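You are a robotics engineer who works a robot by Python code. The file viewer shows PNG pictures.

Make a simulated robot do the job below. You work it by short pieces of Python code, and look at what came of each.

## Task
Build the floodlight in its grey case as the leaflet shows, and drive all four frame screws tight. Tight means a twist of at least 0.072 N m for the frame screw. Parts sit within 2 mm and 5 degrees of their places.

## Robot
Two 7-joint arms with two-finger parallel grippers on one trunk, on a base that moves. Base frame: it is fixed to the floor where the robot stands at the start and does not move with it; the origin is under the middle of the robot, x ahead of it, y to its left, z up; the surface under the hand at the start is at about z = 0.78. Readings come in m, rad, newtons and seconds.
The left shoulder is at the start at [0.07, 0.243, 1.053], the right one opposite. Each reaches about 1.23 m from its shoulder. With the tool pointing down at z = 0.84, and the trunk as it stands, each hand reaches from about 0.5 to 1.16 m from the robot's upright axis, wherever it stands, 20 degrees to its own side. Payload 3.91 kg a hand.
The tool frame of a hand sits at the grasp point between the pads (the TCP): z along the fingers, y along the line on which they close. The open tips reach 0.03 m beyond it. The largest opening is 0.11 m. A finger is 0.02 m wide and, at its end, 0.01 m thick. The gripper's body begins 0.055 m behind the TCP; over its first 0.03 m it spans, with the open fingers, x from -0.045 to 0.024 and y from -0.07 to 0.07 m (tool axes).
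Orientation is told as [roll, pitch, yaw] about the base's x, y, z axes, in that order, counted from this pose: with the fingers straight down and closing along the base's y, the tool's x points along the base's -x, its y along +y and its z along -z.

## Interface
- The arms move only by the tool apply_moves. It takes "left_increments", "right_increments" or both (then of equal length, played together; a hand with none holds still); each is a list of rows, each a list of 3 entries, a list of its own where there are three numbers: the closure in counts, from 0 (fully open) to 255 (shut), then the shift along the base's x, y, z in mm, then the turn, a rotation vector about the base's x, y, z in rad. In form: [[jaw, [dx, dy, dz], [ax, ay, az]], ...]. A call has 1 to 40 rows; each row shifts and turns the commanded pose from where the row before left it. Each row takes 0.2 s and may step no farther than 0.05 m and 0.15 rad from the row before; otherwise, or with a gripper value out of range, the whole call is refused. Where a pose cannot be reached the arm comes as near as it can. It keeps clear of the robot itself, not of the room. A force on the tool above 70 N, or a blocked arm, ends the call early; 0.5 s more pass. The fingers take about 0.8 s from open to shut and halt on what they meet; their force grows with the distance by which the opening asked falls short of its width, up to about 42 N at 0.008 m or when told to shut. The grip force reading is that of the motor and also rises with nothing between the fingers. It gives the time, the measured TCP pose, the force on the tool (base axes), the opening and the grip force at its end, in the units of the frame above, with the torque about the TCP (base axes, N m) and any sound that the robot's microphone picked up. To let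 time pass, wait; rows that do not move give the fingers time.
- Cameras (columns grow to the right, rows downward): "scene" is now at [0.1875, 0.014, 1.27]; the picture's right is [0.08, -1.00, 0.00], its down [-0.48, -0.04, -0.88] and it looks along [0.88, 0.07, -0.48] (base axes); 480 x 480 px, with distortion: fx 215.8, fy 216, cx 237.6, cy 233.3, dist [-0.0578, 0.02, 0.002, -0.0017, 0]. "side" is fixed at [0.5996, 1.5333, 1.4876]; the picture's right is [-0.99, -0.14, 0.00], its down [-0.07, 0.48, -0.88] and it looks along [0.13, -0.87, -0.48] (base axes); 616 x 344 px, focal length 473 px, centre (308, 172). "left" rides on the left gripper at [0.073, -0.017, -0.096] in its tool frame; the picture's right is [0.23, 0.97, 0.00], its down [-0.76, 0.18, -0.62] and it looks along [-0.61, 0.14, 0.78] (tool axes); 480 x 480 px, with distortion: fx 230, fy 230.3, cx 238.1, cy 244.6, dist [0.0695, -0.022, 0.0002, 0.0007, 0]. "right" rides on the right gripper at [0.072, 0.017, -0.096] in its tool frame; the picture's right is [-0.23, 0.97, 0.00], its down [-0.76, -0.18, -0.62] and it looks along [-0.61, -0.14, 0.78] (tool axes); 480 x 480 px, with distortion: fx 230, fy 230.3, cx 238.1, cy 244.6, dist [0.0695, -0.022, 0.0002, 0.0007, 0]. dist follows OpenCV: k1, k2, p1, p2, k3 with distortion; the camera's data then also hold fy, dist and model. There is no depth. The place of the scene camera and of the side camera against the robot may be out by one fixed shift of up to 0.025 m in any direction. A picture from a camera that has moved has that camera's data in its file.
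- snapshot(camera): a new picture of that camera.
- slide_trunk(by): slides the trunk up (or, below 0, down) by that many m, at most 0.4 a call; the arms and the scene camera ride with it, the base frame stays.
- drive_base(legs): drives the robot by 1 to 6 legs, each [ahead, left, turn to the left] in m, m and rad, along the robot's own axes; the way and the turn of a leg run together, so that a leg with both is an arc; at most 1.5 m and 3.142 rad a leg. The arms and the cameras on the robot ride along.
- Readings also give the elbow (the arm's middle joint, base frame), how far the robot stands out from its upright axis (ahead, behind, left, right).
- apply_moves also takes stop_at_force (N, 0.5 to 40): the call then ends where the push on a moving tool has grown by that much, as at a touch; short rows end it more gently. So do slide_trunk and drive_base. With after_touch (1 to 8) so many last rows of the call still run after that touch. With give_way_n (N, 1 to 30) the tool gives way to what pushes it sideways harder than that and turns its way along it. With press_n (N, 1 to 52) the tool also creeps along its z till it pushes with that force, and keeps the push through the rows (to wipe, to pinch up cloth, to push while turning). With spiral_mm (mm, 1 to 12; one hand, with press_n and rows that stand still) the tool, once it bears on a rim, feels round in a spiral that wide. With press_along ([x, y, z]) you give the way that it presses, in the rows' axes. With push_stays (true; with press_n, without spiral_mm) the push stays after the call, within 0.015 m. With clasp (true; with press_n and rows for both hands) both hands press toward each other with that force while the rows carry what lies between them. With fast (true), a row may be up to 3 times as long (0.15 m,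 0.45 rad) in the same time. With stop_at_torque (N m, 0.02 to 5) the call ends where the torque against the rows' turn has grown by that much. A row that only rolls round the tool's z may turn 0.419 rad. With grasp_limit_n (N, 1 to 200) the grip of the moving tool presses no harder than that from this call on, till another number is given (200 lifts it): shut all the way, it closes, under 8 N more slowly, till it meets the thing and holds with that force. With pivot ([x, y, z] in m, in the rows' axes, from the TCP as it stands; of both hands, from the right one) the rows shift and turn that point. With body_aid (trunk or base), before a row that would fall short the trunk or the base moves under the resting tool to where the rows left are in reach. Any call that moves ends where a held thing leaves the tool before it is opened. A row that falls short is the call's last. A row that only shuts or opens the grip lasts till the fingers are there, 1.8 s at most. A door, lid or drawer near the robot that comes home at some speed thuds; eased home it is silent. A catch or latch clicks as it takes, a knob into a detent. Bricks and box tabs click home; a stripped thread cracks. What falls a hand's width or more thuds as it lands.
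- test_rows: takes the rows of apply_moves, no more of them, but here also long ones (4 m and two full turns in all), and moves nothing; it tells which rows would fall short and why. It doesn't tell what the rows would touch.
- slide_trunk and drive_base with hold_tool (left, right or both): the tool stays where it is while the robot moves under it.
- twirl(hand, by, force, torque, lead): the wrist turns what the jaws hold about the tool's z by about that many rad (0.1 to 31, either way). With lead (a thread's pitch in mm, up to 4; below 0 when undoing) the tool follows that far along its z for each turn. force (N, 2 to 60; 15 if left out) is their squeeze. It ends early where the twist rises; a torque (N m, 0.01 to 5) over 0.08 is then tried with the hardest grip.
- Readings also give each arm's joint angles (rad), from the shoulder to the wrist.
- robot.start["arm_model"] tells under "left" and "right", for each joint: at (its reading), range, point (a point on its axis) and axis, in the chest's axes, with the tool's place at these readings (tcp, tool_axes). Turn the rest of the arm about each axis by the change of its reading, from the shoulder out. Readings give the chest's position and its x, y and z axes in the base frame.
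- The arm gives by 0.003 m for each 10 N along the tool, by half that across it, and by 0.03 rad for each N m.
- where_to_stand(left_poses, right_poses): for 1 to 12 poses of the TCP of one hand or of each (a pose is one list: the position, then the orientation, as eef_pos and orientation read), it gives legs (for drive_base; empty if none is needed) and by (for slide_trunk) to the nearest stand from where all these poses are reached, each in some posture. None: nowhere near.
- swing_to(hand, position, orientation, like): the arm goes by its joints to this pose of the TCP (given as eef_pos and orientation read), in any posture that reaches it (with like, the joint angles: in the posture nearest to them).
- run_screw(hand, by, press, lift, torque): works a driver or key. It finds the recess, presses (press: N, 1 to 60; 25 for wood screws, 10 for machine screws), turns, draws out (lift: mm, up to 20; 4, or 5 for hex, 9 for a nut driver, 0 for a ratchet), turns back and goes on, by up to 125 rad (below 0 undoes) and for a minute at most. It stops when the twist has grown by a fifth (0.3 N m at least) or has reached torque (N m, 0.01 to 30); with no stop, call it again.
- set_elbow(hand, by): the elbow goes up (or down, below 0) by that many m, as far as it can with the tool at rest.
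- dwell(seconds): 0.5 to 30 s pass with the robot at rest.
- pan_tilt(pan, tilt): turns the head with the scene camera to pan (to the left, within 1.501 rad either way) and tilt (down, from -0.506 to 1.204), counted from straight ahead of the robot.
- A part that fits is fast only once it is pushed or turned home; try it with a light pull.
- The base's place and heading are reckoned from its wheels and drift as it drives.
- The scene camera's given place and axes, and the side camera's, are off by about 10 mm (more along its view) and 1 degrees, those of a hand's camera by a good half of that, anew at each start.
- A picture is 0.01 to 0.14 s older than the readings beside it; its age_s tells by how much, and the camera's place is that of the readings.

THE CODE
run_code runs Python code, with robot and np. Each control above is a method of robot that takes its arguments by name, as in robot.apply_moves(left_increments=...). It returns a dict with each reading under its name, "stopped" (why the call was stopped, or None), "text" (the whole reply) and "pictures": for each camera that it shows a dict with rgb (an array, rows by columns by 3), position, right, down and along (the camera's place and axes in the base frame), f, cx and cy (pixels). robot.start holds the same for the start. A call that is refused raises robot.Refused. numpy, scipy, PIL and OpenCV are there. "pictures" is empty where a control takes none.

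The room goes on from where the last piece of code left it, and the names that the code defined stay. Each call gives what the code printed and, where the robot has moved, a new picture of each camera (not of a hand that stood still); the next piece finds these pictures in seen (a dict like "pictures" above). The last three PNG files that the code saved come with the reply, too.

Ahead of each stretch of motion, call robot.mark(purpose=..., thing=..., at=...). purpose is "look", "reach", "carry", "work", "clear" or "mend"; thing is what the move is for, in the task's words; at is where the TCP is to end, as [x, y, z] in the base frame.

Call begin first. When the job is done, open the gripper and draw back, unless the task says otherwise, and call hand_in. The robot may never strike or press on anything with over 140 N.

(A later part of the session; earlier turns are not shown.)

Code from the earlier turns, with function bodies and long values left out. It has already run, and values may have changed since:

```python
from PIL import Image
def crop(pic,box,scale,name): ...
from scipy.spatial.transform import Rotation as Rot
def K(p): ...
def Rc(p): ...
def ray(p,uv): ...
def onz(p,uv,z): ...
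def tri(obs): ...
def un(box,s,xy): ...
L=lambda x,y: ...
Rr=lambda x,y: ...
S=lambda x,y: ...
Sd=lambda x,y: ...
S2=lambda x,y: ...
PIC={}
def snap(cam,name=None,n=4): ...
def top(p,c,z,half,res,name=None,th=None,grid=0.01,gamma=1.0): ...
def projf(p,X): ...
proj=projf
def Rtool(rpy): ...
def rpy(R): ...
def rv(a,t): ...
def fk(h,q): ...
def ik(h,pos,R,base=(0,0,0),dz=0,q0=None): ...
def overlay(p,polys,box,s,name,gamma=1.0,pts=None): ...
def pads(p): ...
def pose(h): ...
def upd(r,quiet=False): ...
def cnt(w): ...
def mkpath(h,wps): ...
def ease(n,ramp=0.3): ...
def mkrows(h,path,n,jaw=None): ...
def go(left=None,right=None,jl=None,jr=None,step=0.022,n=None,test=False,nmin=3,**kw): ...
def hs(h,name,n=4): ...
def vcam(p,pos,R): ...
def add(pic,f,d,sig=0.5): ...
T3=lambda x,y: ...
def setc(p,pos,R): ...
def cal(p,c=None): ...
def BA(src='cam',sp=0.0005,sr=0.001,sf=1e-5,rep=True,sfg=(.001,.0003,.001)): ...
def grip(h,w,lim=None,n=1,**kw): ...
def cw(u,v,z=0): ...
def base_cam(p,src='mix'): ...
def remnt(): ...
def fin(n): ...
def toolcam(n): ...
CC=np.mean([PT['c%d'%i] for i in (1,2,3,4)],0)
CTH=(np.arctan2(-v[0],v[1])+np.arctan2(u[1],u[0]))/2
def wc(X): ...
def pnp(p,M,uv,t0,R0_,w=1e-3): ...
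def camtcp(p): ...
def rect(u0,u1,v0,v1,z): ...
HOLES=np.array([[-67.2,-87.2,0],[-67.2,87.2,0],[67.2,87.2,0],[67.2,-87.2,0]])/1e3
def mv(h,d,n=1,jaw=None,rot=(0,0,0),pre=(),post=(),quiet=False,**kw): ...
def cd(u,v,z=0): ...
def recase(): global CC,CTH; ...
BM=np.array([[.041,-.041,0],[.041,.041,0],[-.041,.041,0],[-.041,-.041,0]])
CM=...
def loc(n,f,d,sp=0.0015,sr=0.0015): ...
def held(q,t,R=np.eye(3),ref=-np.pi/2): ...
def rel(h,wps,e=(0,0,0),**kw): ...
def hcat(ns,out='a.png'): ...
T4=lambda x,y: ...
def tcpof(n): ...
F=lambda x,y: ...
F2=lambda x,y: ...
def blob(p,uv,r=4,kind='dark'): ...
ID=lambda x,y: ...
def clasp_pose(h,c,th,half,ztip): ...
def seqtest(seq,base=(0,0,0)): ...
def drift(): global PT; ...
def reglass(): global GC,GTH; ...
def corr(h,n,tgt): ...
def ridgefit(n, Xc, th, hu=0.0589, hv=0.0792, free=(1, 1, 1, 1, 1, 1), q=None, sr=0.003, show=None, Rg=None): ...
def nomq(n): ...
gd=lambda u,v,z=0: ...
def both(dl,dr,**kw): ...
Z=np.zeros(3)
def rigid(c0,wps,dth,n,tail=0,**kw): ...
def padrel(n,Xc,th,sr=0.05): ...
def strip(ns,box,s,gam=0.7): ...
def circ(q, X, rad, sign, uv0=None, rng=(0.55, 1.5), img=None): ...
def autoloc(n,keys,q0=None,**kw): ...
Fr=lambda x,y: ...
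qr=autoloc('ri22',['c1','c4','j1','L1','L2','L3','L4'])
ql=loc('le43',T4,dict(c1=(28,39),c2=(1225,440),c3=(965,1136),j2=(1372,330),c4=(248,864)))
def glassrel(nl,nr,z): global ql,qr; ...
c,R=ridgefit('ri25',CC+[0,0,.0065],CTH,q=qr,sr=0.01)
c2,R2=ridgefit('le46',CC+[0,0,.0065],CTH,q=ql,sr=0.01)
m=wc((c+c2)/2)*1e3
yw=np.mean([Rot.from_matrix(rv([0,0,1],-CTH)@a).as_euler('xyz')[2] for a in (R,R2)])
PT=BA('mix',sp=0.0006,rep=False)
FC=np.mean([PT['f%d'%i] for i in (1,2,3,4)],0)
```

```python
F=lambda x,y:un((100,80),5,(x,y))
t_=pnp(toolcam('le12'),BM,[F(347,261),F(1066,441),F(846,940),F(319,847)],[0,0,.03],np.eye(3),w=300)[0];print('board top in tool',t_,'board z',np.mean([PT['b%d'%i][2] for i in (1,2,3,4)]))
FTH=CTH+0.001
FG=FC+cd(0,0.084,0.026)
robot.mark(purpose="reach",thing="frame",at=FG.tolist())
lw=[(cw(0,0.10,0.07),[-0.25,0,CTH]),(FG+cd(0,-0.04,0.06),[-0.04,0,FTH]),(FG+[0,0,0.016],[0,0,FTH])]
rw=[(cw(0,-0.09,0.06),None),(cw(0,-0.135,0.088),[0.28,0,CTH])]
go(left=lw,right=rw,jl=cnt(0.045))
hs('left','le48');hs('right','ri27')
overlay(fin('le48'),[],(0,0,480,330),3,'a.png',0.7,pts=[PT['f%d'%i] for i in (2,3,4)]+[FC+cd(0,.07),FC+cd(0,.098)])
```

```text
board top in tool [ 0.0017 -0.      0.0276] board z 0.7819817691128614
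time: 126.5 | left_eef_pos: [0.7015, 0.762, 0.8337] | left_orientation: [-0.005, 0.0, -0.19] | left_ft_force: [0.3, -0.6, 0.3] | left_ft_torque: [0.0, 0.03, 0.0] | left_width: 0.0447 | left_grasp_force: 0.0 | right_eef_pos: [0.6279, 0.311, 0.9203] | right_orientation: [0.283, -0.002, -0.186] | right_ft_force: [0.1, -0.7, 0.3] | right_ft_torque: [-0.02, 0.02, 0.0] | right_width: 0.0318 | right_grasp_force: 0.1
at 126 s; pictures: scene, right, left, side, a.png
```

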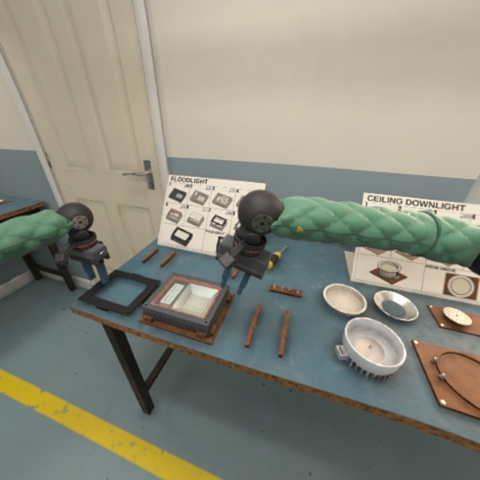

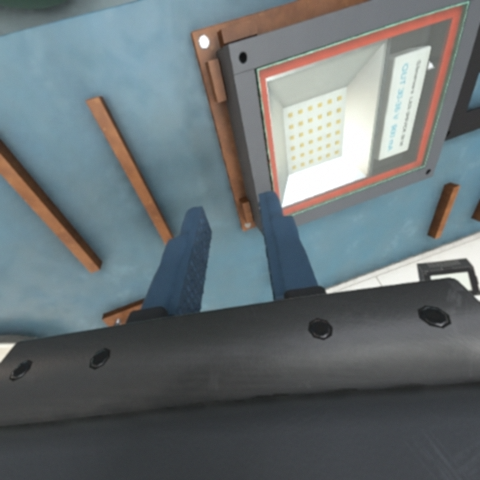

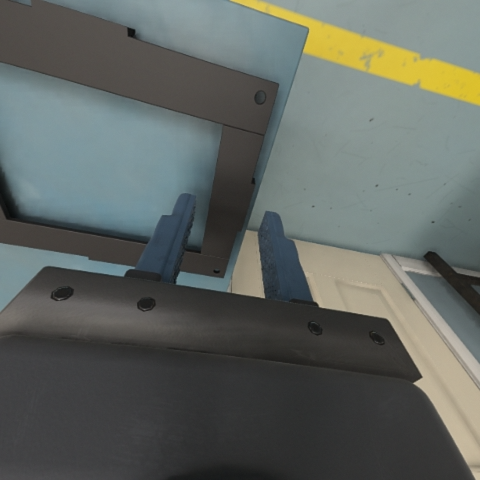

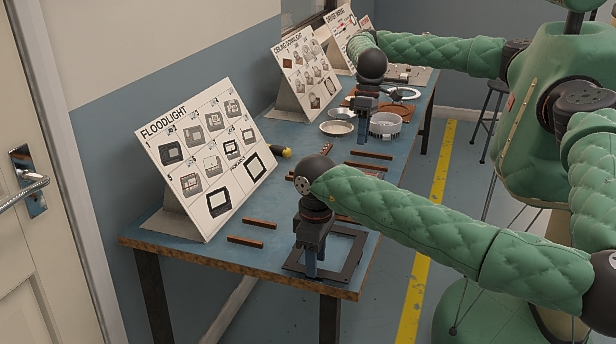

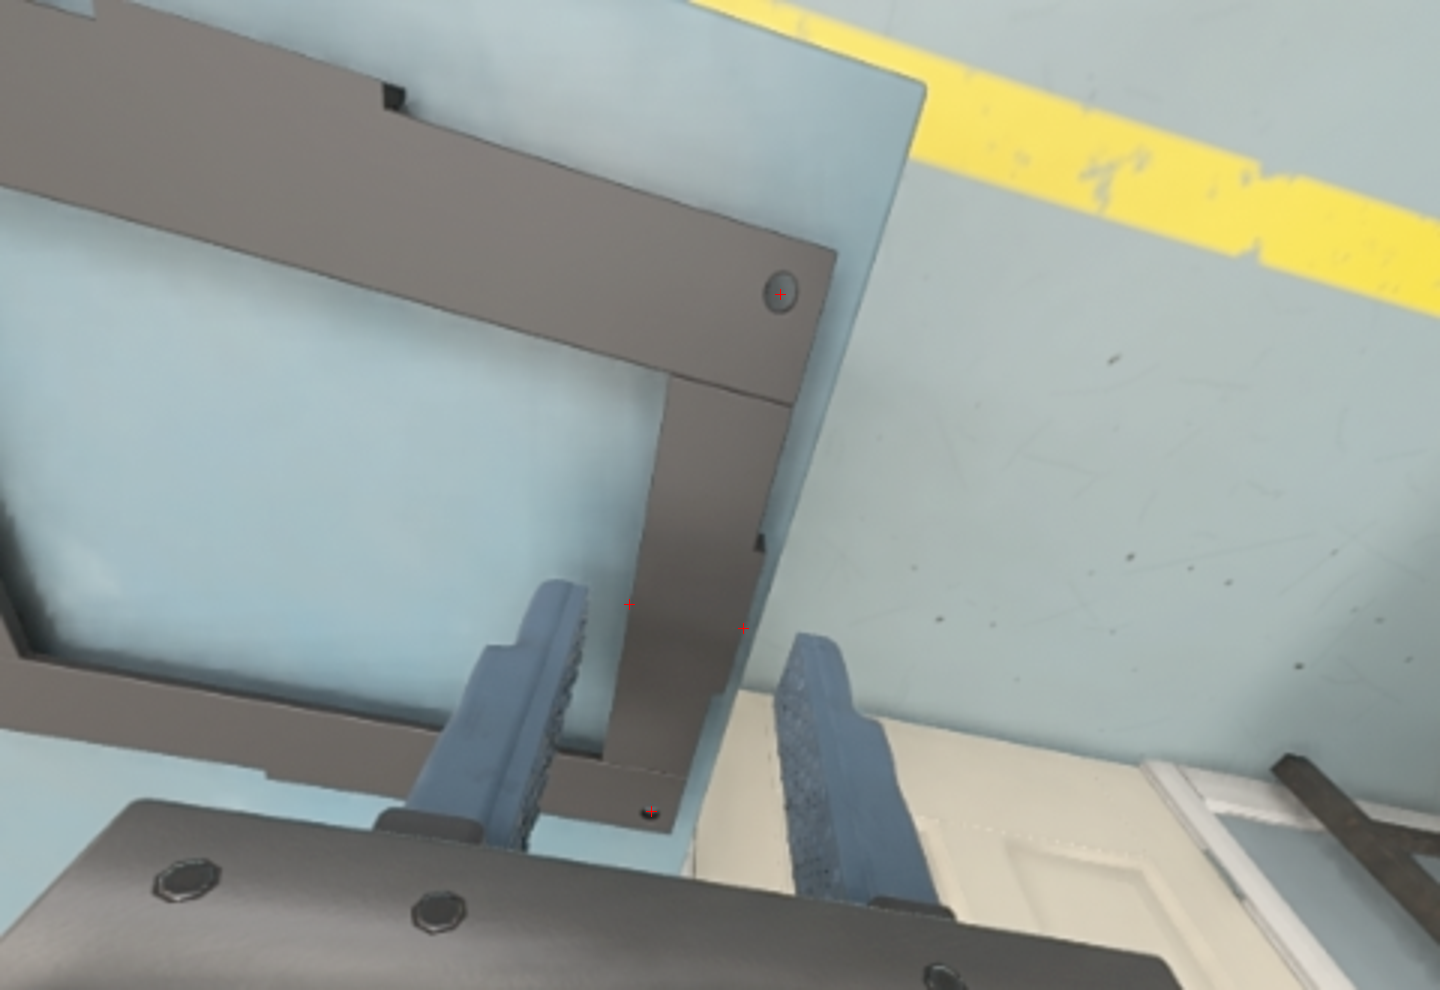

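```python
FM=dict(f2=(-67,87),f3=(67,87),o2=(-75,94.7),o3=(75,94.7),w2=(-50,70),w3=(50,70),w4=(50,-70),t2=(-78,20),t4=(78,-20),f1=(-67,-87),f4=(67,-87),o1=(-75,-94.7),o4=(75,-94.7),w1=(-50,-70))
def framepnp(n,f,d,w=200):
    M=np.array([[-FM[k][0],FM[k][1]-84,0] for k in d])/1e3
    t,R,r_,res=pnp(toolcam(n),M,[f(*v) for v in d.values()],[0,0,.03],np.eye(3),w=w);print('frame in tool',t*1e3,r_*1e3,res);return t,R
t,R=framepnp('le48',T3,dict(f2=(781,292),f3=(650,813),o2=(839,253),o3=(671,833),w2=(669,374),w3=(603,760),w4=(18,656),t2=(381,82),t4=(265,778)))
q=nomq('le48');d=q['R']@(t-[0,0,0.0252])*1e3;print(d)
rel('left',[d],[0.004,0,0.002],n=4,jl=cnt(0.038))
grip('left',255,lim=35)
hs('left','le49')
overlay(fin('le49'),[],(0,0,480,330),3,'a.png',0.7)
```

```text
frame in tool [-0.1124 -0.4822 42.4819] [0.7225 0.9562 1.0866] [ 0.   0.6 -0.1 -0.2 -0.5 -0.6 -0.4  0.5  0.2 -0.1 -0.7  0.1  0.4  0.7  0.4 -0.5  0.3 -0.1]
[  0.0227  -0.5813 -17.2792]
time: 127.6 | left_eef_pos: [0.7012, 0.7612, 0.8163] | left_orientation: [0.003, 0.004, -0.191] | left_ft_force: [-0.7, 0.2, 0.3] | left_ft_torque: [0.0, 0.01, 0.03] | left_width: 0.0378 | left_grasp_force: 0.0 | right_eef_pos: [0.6274, 0.3106, 0.9202] | right_orientation: [0.283, -0.002, -0.186] | right_ft_force: [0.1, 0.4, 0.7] | right_ft_torque: [0.01, -0.03, 0.01] | right_width: 0.0318 | right_grasp_force: 0.1
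time: 128.7 | left_eef_pos: [0.7011, 0.7609, 0.8167] | left_orientation: [0.002, -0.001, -0.19] | left_ft_force: [0.4, 0.8, 1.0] | left_mean force: [0.15, 0.28, 0.07] | left_ft_torque: [-0.01, 0.16, -0.06] | left_width: 0.0276 | left_grasp_force: 33.3 | right_eef_pos: [0.6274, 0.3107, 0.9202] | right_orientation: [0.283, -0.002, -0.186] | right_ft_force: [1.2, -0.3, -0.3] | right_mean force: [0.18, 0.25, -0.11] | right_ft_torque: [0.02, -0.02, 0.02] | right_width: 0.0318 | right_grasp_force: 0.0
at 129 s; pictures: scene, left, side, a.png
```

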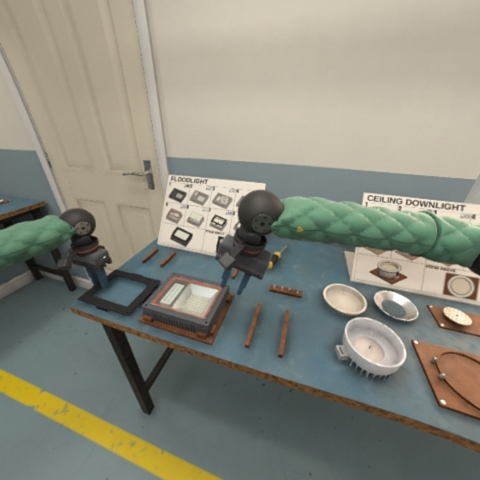

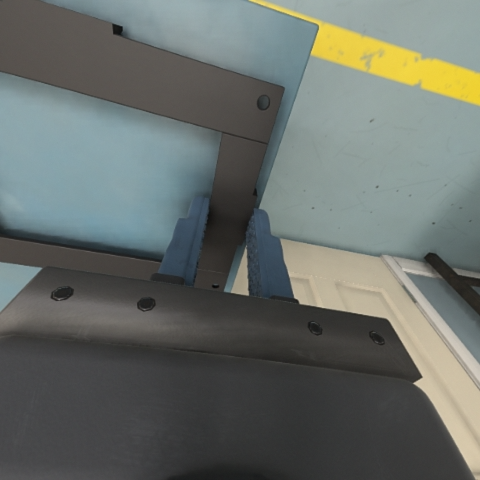

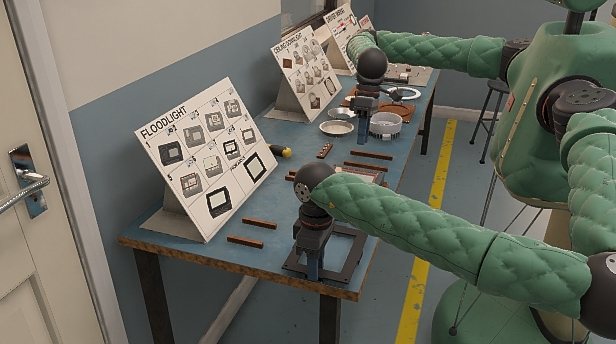

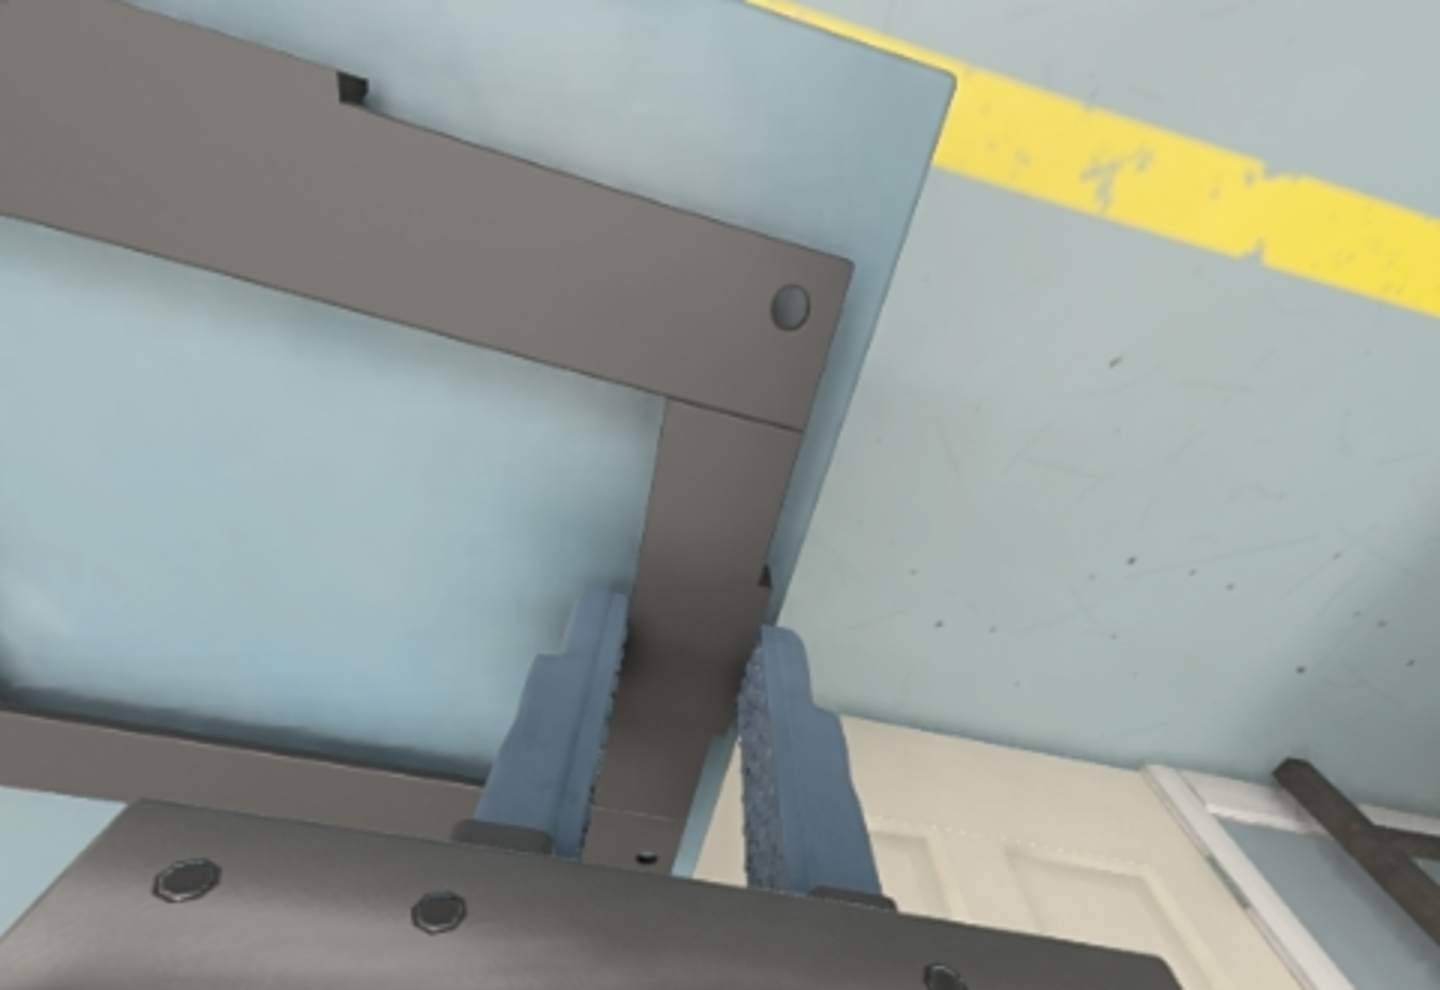

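```python
robot.mark(purpose="carry",thing="frame",at=cw(0,0.084,0.029).tolist())
rel('left',[cd(0,0,40),cd(3,-12,72)],n=7)
hs('left','le50')
overlay(fin('le50'),[],(0,0,480,330),3,'a.png',0.7)
```

```text
time: 130.4 | left_eef_pos: [0.7027, 0.7478, 0.8885] | left_orientation: [0.008, -0.001, -0.192] | left_ft_force: [0.5, 0.6, -1.2] | left_ft_torque: [0.15, -0.02, 0.03] | left_width: 0.0276 | left_grasp_force: 33.6 | right_eef_pos: [0.6282, 0.3111, 0.9193] | right_orientation: [0.283, -0.002, -0.186] | right_ft_force: [0.1, 0.0, -0.4] | right_ft_torque: [0.0, -0.01, 0.0] | right_width: 0.0318 | right_grasp_force: 0.1
at 130 s; pictures: scene, left, side, a.png
```

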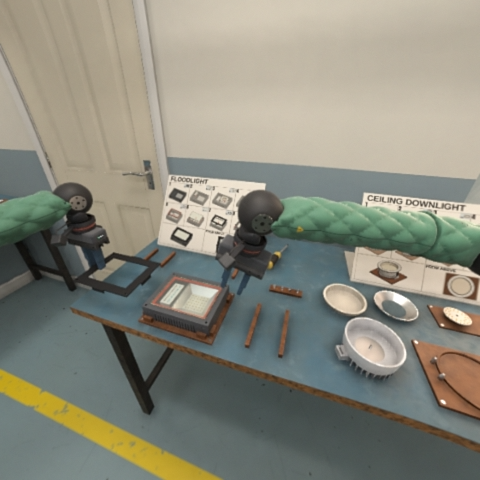

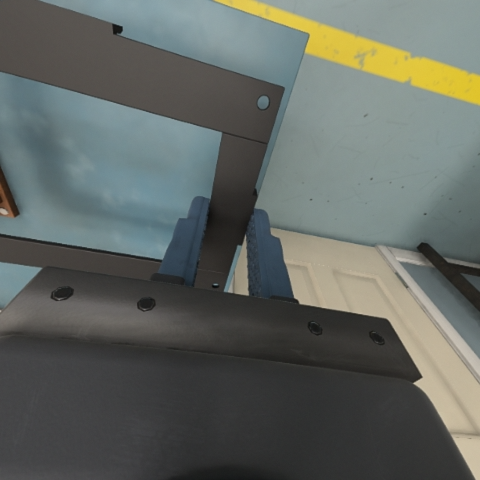

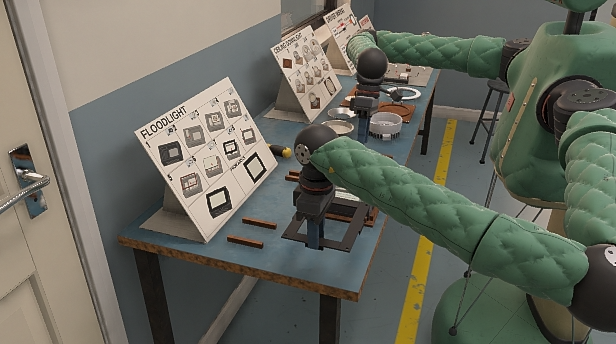

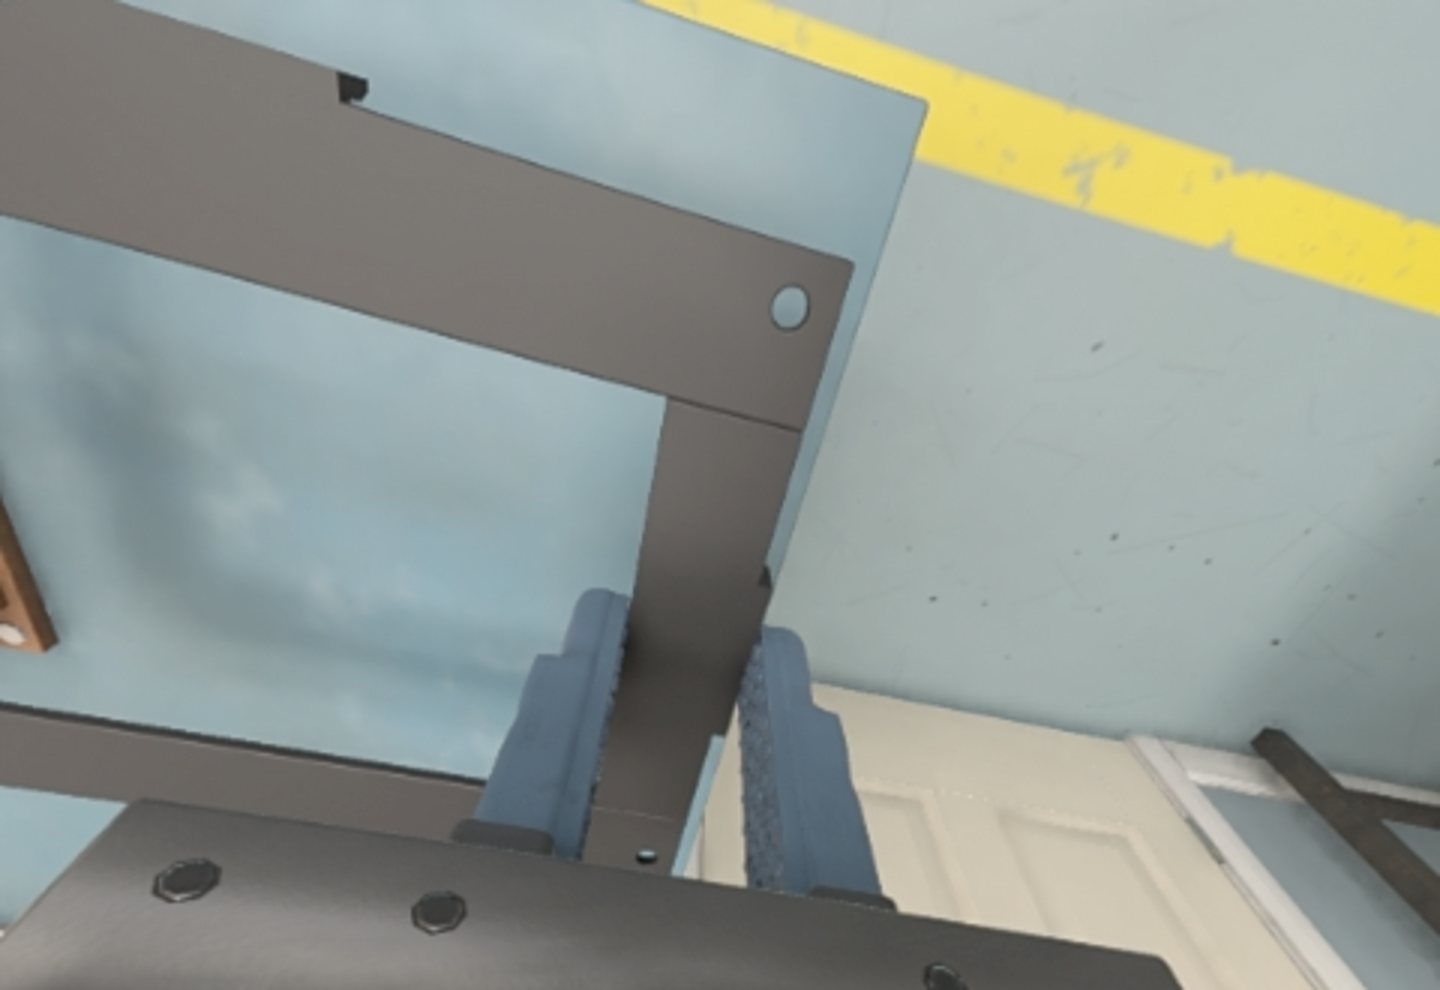

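```python
tf,Rf=framepnp('le50',T3,dict(f2=(790,307),f3=(646,857),o2=(855,262),w2=(666,397),t2=(335,70)))
go(left=[(cw(-0.003,0.18,0.066),[0,0,CTH]),(cw(0,0.09,0.058),None),(cw(0,0.084,0.041),None)])
hs('left','le51');hs('right','ri28')
overlay(fin('le51'),[],(0,0,480,330),3,'a.png',0.7,pts=[PT[k] for k in ('j2','j3','L2','L3','c2')]);overlay(fin('ri28'),[],(160,0,480,260),4.5,'b.png',0.7,pts=[PT[k] for k in ('j1','L1','L3','c1')]);
```

```text
frame in tool [-0.0879 -0.1546 24.9486] [ 0.1354  0.2186 -0.9374] [ 0.1  0.6  0.2  0.1 -0.3 -0.2 -0.1 -0.1  0.2 -0.3]
time: 133.2 | left_eef_pos: [0.6702, 0.5272, 0.8731] | left_orientation: [-0.001, 0.004, -0.191] | left_ft_force: [0.1, -0.3, -1.1] | left_ft_torque: [0.16, 0.0, -0.01] | left_width: 0.0276 | left_grasp_force: 32.8 | right_eef_pos: [0.629, 0.3104, 0.9204] | right_orientation: [0.282, -0.002, -0.186] | right_ft_force: [0.1, -0.6, 0.0] | right_ft_torque: [0.0, 0.02, 0.04] | right_width: 0.0318 | right_grasp_force: 0.1
at 133 s; pictures: scene, left, side, a.png, b.png
```

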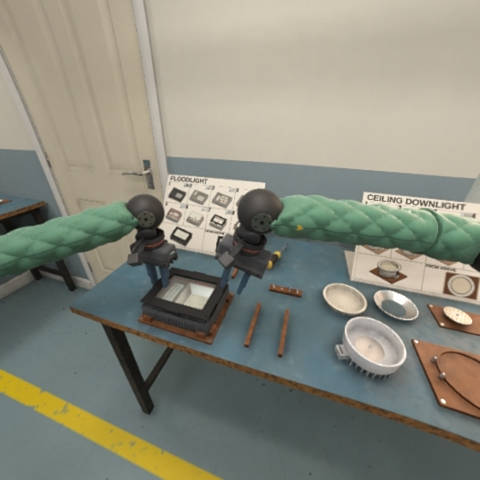

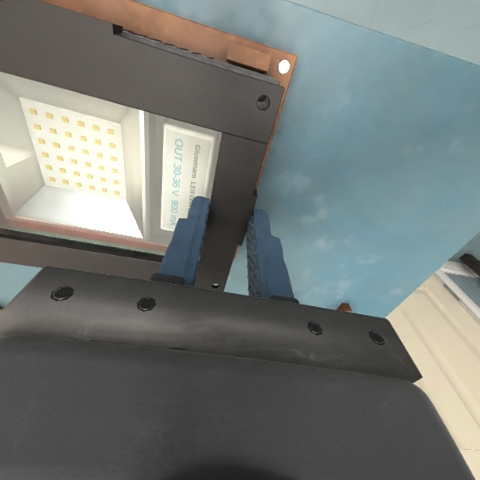

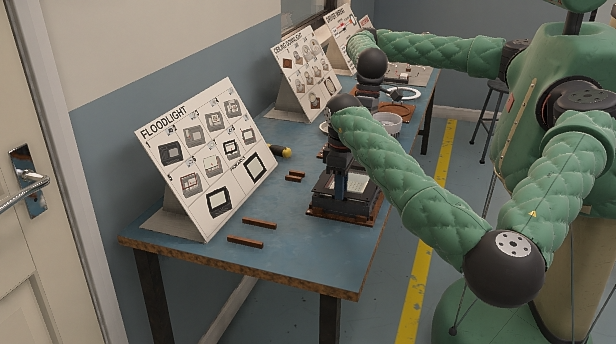

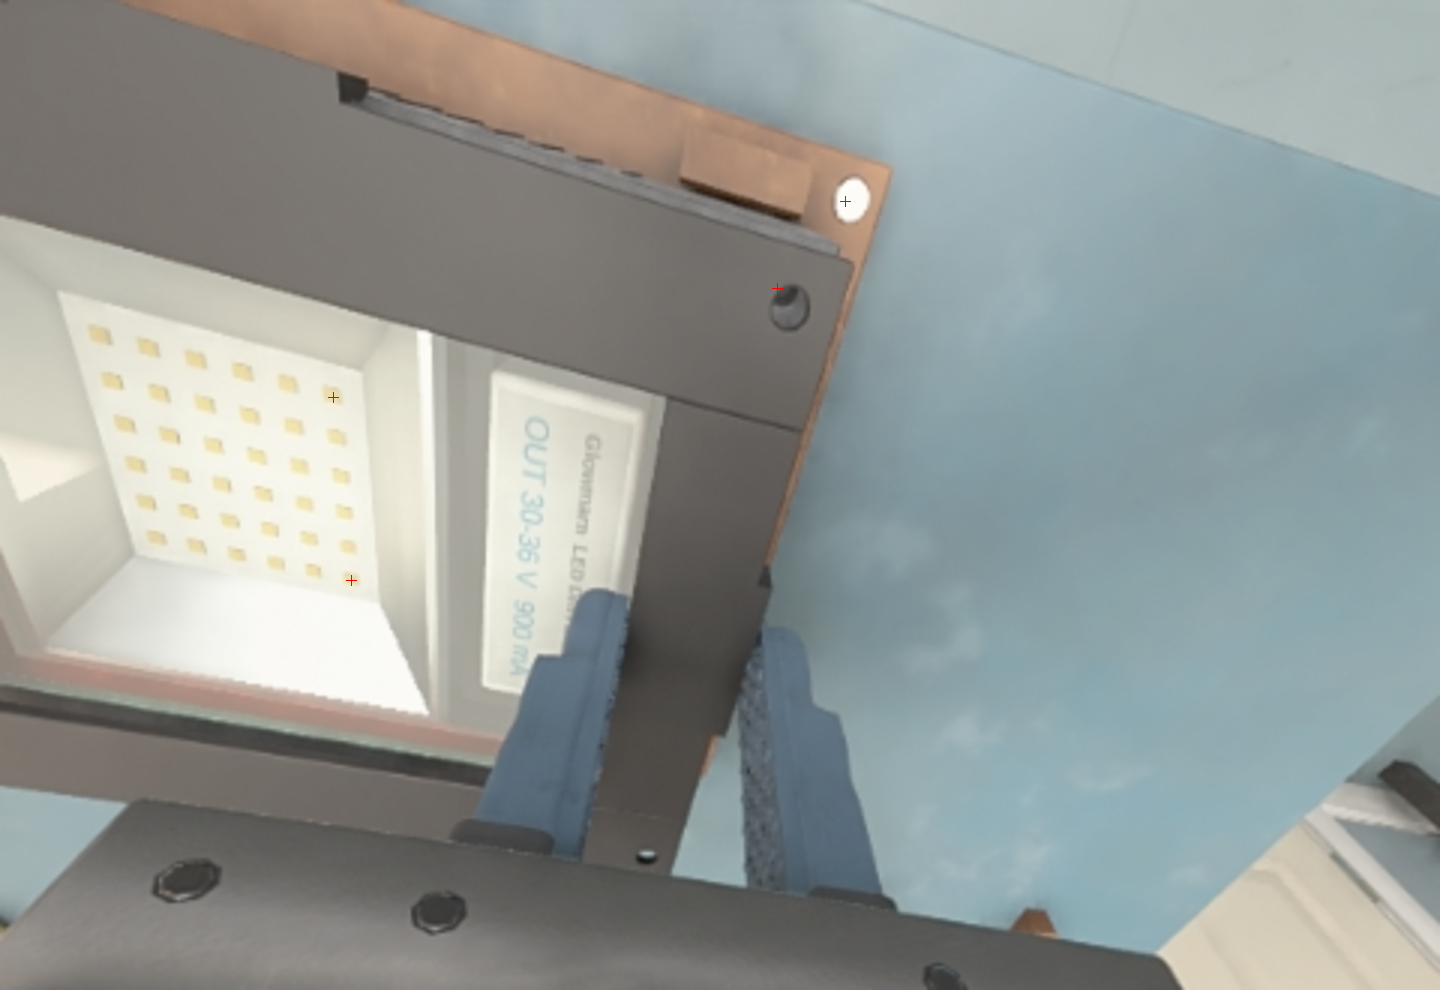

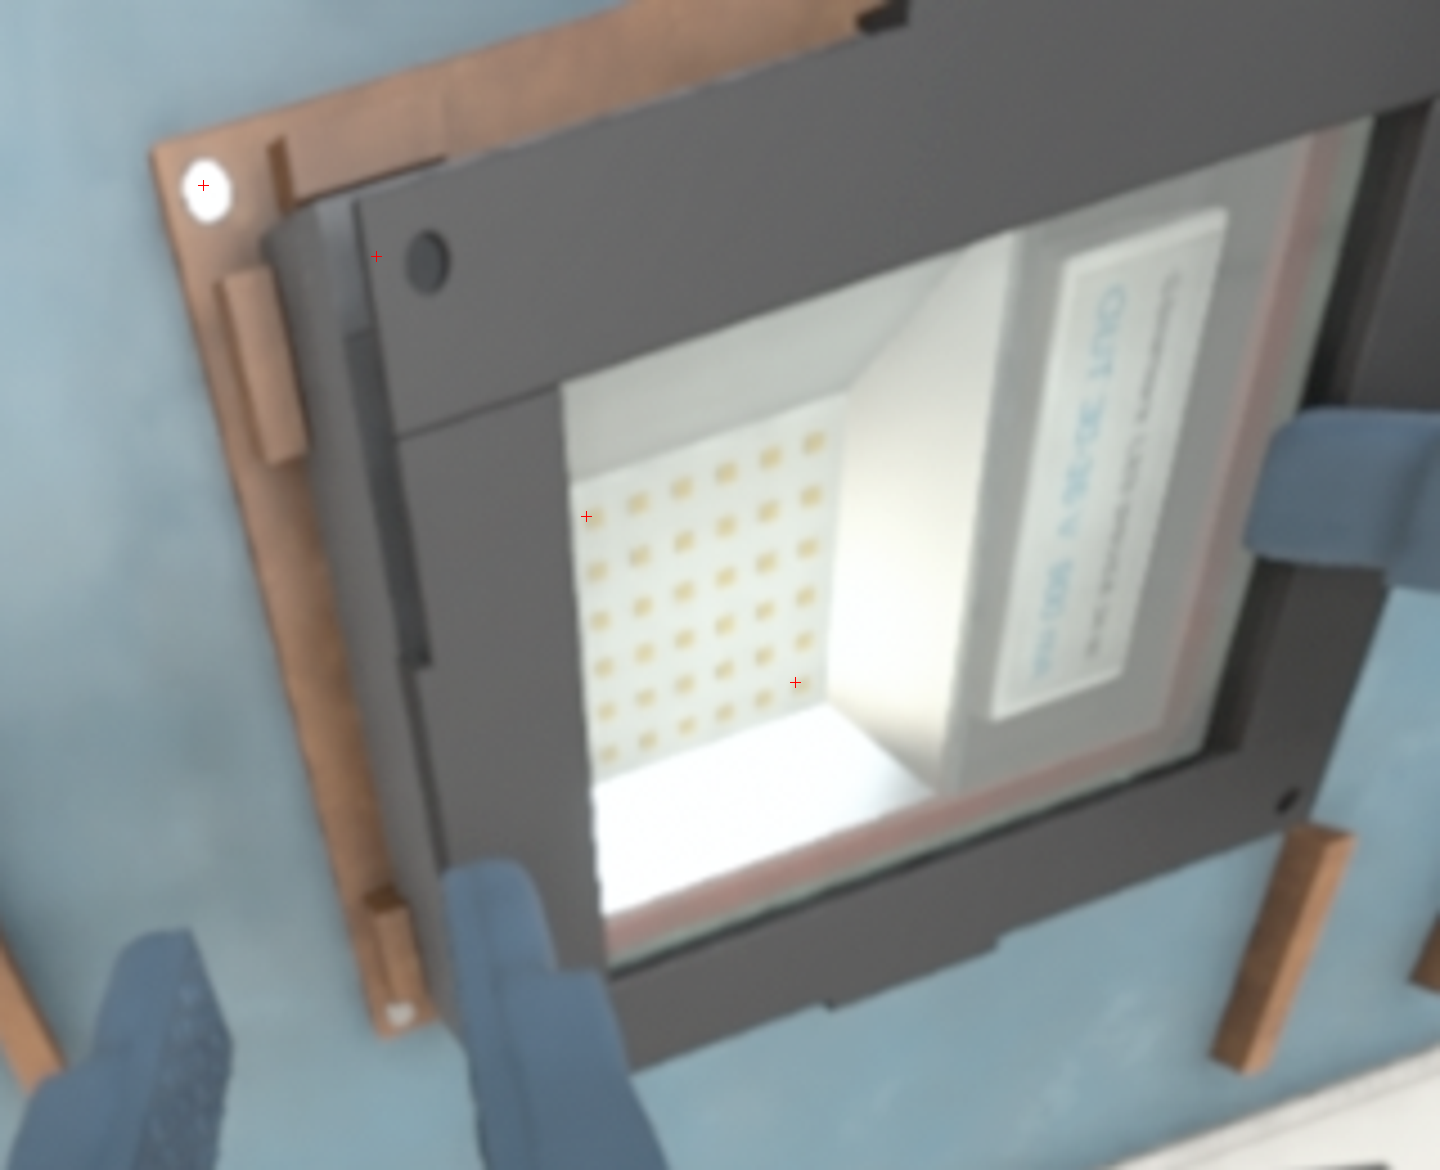

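```python
def leds(n,q):
    d={}
    for k in ('L1','L2','L3','L4'):
        X=PT[k];uv=proj(q,X)[0];d[k]=blob(PIC[n],uv,max(np.linalg.norm(proj(q,[X+cd(.004,0),X+cd(0,.004)])-uv,axis=1)),'yellow')
    return d
for n in ('le41','le47','ri26'): add(n,ID,leds(n,fin(n)),0.4)
q=autoloc('ri27',['c1','c3','j1','L1','L2','L3','L4']);add('ri27',ID,leds('ri27',q),0.4);add('ri27',ID,{k:circ(q,PT[k],*{'c':(.0027,1),'j':(.0036,-1)}[k[0]])[0] for k in ('c1','c3','j1')},0.4)
PT=BA('mix',sp=0.0006,rep=False);recase();print([(wc(PT[k])*1e3).round(1) for k in ('L1','L2','L3','L4','j1','j2')])
CM.update(c1=(-66.9,-86.9,0),c2=(-66.9,86.9,0),c3=(66.9,86.9,0),c4=(66.9,-86.9,0),oc2=(-74.8,94.5,0),oc1=(-74.8,-94.5,0))
tf,Rf=framepnp('le50',T3,dict(f2=(790,307),f3=(646,857),o2=(855,262),w2=(666,397),t2=(335,70)))
def framerel(n):
    q=autoloc(n,['j2','L1','L2','L3','L4']);o=[]
    for k in ('f1','f2','f3','f4'): o.append(wc(q['tcp']+q['R']@(tf+Rf@np.array([-FM[k][0],FM[k][1]-84,0])/1e3))*1e3-[*FM[k],0])
    print('frame holes off by',np.round(o,2).tolist());return q
q=framerel('le51');print('case corner',wc(onz(q,T3(840,246),CC[2]))*1e3)
Fr=lambda x,y:un((160,0),4.5,(x,y))
qr=autoloc('ri28',['j1','L2','L3'])
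d=dict(f1=(428,262),f3=(1287,801),o1=(357,203),w1=(561,385),w2=(1434,98),w3=(1235,750),t4=(829,1011))
t,R,r_,res=pnp(qr,np.array([[*FM[k],0] for k in d])/1e3,[Fr(*v) for v in d.values()],CC+[0,0,.015],rv([0,0,1],CTH),w=50);print(wc(t)*1e3,r_*1e3,res)
```

```text
{'c1': 2.56, 'c3': 2.39, 'j1': 3.7} ['c1', 'c3', 'j1', 'L1', 'L2', 'L3', 'L4']
loc corr [ 0.59 -1.1  -1.08  0.32 -1.46 -0.97] res [ 0.  -0.3  0.6 -0.1  0.7 -0.2 -0.4  0.3 -0.8  0.2 -0.1  0.1 -0.2  0.2]
mix 0.0006 cost 369.60565094831395 [ 0.0063  0.0014 -0.0128  0.0031  0.0041 -0.0055] [0.0025 0.0017 0.0046 0.0059 0.0038 0.0017] fg,df [-0.0005  0.0008 -0.0019  0.     -0.      0.    ] 
 sd [0.0002 0.0005 0.0006 0.0009 0.0007 0.0007 0.0002 0.0005 0.0006 0.0012 0.0011 0.0009] [0.0001 0.0002 0.0008 0.     0.     0.    ]
[0.6529 0.4437 0.8319] -10.784817198018057
[array([-21.9, -47.1, -22.2]), array([-22. ,  -2.1, -22.3]), array([ 23. ,  -2.1, -22.3]), array([ 23. , -47.1, -22.2]), array([ -81.1, -100.7,  -41.3]), array([-81.4, 100.7, -42.7])]
frame in tool [-0.0885 -0.1488 24.7058] [ 0.1278  0.2031 -0.877 ] [ 0.1  0.6  0.2  0.1 -0.3 -0.2 -0.1 -0.1  0.2 -0.3]
{'j2': 3.53} ['j2', 'L1', 'L2', 'L3', 'L4']
loc corr [ 0.33 -1.   -0.5  -0.48  0.1   1.79] res [-0.2 -0.2 -0.   0.   0.1  0.1  0.2  0.1 -0.1  0. ]
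frame holes off by [[1.33, -0.1, 17.07], [1.15, -0.1, 16.81], [1.15, 0.04, 16.31], [1.32, 0.04, 16.57]]
case corner [-74.6699  94.4387   0.    ]
{'j1': 3.61} ['j1', 'L2', 'L3']
loc corr [-0.96 -0.3  -0.61 -0.11  0.16 -0.15] res [ 0.  -0.  -0.  -0.  -0.   0.1]
[ 1.5987  0.8908 16.0692] [1.2529 1.6594 0.5045] [-0.2  0.7 -0.3 -0.1  0.2 -0.8  0.   0.2 -0.2  0.   0.7  0.1 -0.3 -0.1]
at 133 s; pictures: none, as the robot has not moved
```

```python
mv('left',cd(-1.0,-0.1,-3.5),n=3,post=[Z])
hs('left','le52');q=framerel('le52')
```

```text
time: 134.2 | left_eef_pos: [0.6675, 0.5269, 0.8706] | left_orientation: [-0.001, 0.004, -0.191] | left_ft_force: [-0.4, -0.6, -1.6] | left_ft_torque: [0.15, -0.02, 0.02] | left_width: 0.0276 | left_grasp_force: 33.4 | right_eef_pos: [0.6291, 0.3105, 0.9203] | right_orientation: [0.282, -0.002, -0.186] | right_ft_force: [-0.8, 0.5, 0.5] | right_ft_torque: [0.04, -0.03, -0.01] | right_width: 0.0318 | right_grasp_force: 0.1
{'j2': 3.55} ['j2', 'L1', 'L2', 'L3', 'L4']
loc corr [ 0.57 -1.32 -0.5  -0.54  0.14  2.39] res [-0.2 -0.3 -0.   0.   0.1  0.1  0.1  0.   0.   0.2]
frame holes off by [[-0.0, -0.52, 13.94], [-0.15, -0.52, 13.66], [-0.16, -0.4, 13.14], [-0.0, -0.4, 13.42]]
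at 134 s; pictures: scene, left, side
```

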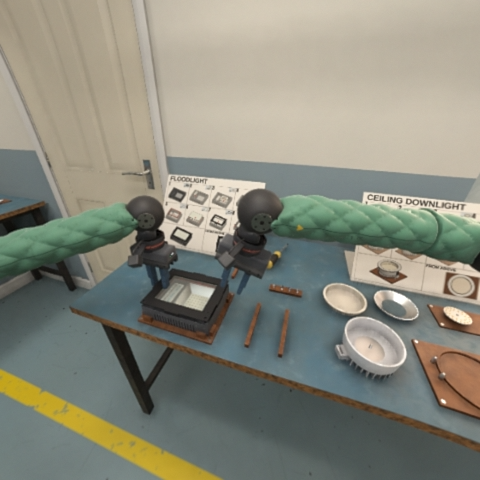

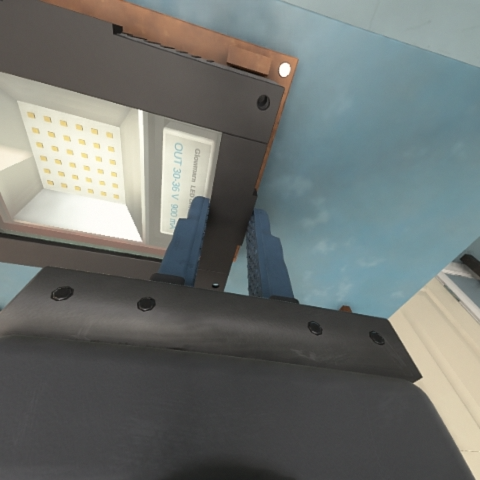

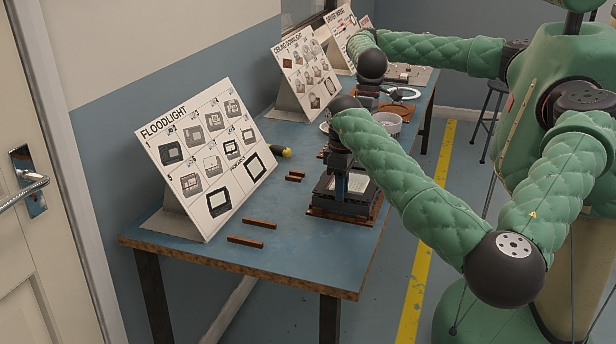

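```python
r=mv('left',[0,0,-9.5],n=10,pre=[cd(0,0.25,-0.5)],post=[Z,Z],stop_at_force=2.5)
hs('left','le53');hs('right','ri29');q=framerel('le53')
overlay(fin('le53'),[],(80,0,320,300),3.5,'a.png',0.7);overlay(fin('ri29'),[],(180,0,480,260),3,'b.png',0.7);hcat(['a.png','b.png'])
```

```text
time: 137.1 | left_eef_pos: [0.6681, 0.527, 0.8624] | left_orientation: [-0.001, 0.004, -0.191] | left_ft_force: [0.2, 0.0, -0.7] | left_ft_torque: [0.1, -0.04, -0.01] | left_width: 0.0276 | left_grasp_force: 33.2 | right_eef_pos: [0.6292, 0.3105, 0.9202] | right_orientation: [0.282, -0.002, -0.186] | right_ft_force: [0.4, 0.4, 0.3] | right_ft_torque: [-0.03, 0.0, 0.05] | right_width: 0.0318 | right_grasp_force: 0.1 | stopped in row 12 (left hand): the force on the tool changed by as much as was asked; the commanded pose now lies on the row's line, as far along as the tool got
{'j2': 3.51} ['j2', 'L1', 'L2', 'L3', 'L4']
loc corr [ 0.72 -0.9  -0.44 -0.61  0.04  1.25] res [-0.2 -0.2 -0.1 -0.1  0.2  0.1  0.2  0.1 -0.1  0. ]
frame holes off by [[0.2, -0.09, 5.61], [-0.01, -0.09, 5.31], [-0.01, 0.08, 4.84], [0.2, 0.08, 5.14]]
at 137 s; pictures: scene, left, side, a.png
```

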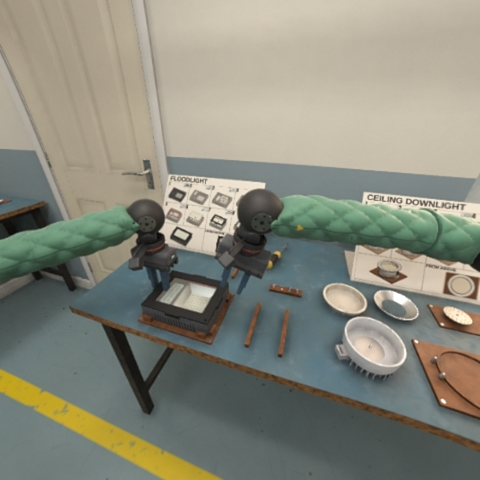

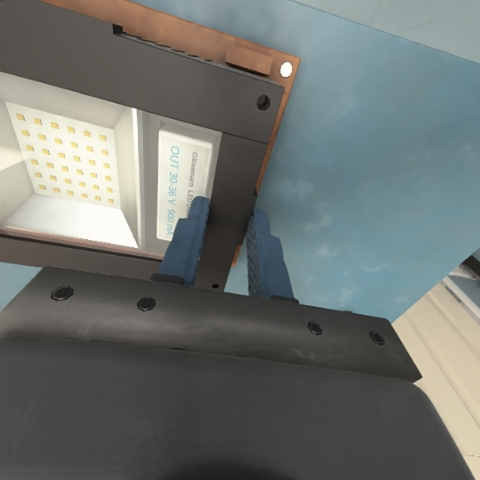

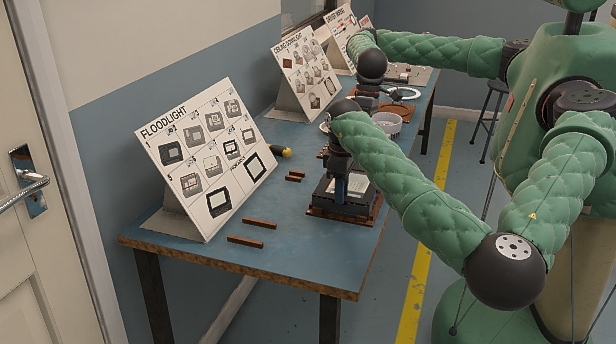

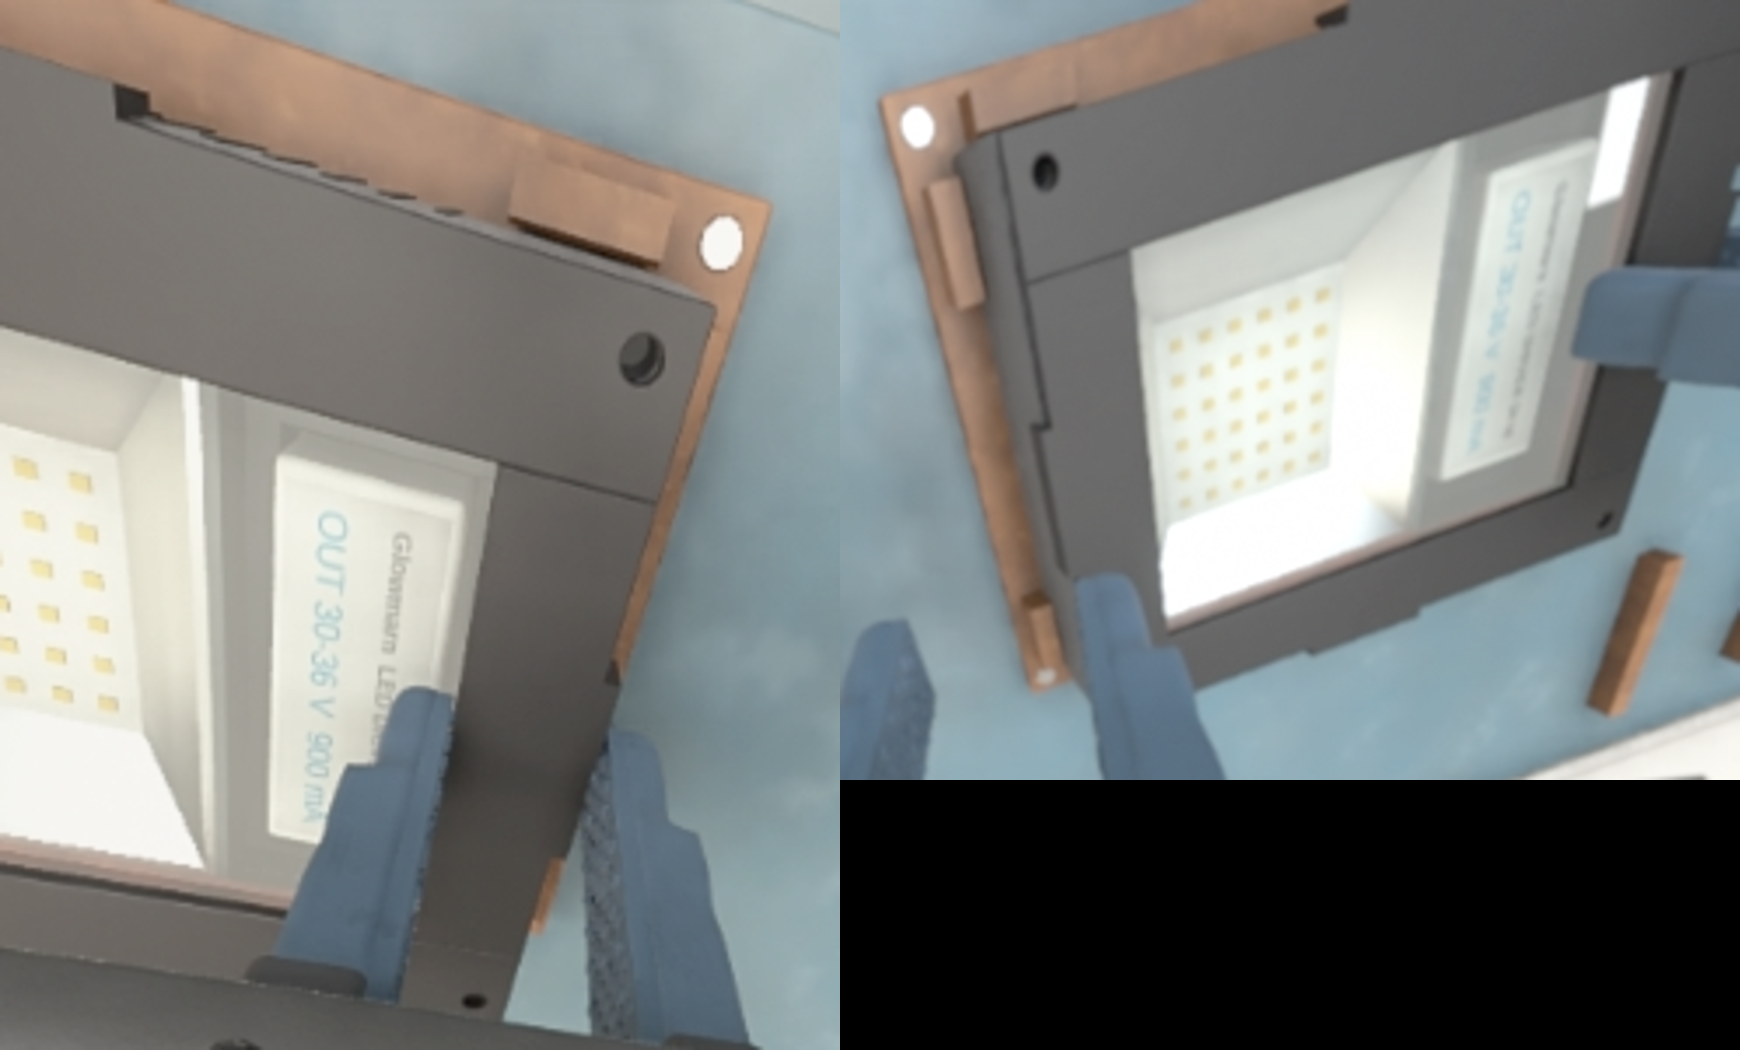

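```python
robot.mark(purpose="clear",thing="frame",at=cw(0.03,0.29,0.09).tolist())
grip('left',0.04)
hs('left','le54');hs('right','ri30')
SY=CTH-np.pi/2
robot.mark(purpose="reach",thing="frame screw 1",at=(PT['s4']+[0,0,0.024]).tolist())
lw=[(cw(0,0.088,0.065),None),(cw(0.03,0.29,0.085),[-0.6,0,CTH])]
rw=[(PT['s4']+cd(-0.03,0.015,0.085),[0.05,0,SY+0.3]),(PT['s4']+[0,0,0.045],[0,0,SY])]
go(left=lw,right=rw,jr=cnt(0.024),jl=cnt(0.06))
hs('left','le55');hs('right','ri31')
overlay(fin('le55'),[],(0,0,400,300),3.5,'a.png',0.7,pts=[cw(*h)+[0,0,.003] for h in HOLES]);overlay(fin('ri31'),[],(160,120,320,300),7,'b.png',1,pts=[PT[k] for k in 'h1 h2 h3 h4'.split()]);
```

```text
time: 137.9 | left_eef_pos: [0.6682, 0.5268, 0.8627] | left_orientation: [-0.003, 0.004, -0.192] | left_ft_force: [-0.5, 0.3, 0.6] | left_mean force: [0.07, 0.31, -0.28] | left_ft_torque: [-0.01, 0.04, 0.01] | left_width: 0.0404 | left_grasp_force: 0.1 | right_eef_pos: [0.6291, 0.3105, 0.9203] | right_orientation: [0.282, -0.002, -0.186] | right_ft_force: [-0.4, 0.4, -0.1] | right_mean force: [-0.11, -0.13, 0.22] | right_ft_torque: [-0.04, -0.01, 0.0] | right_width: 0.0318 | right_grasp_force: 0.2
time: 142.2 | left_eef_pos: [0.7366, 0.7246, 0.9158] | left_orientation: [-0.599, 0.002, -0.182] | left_ft_force: [-0.4, 0.9, 0.0] | left_ft_torque: [-0.01, -0.01, -0.02] | left_width: 0.0605 | left_grasp_force: 0.1 | right_eef_pos: [0.7585, 0.1993, 0.8453] | right_orientation: [0.001, -0.002, -1.759] | right_ft_force: [0.0, 0.3, 0.2] | right_ft_torque: [0.01, -0.01, 0.03] | right_width: 0.0238 | right_grasp_force: 0.1
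at 142 s; pictures: scene, right, left, side, a.png, b.png
```

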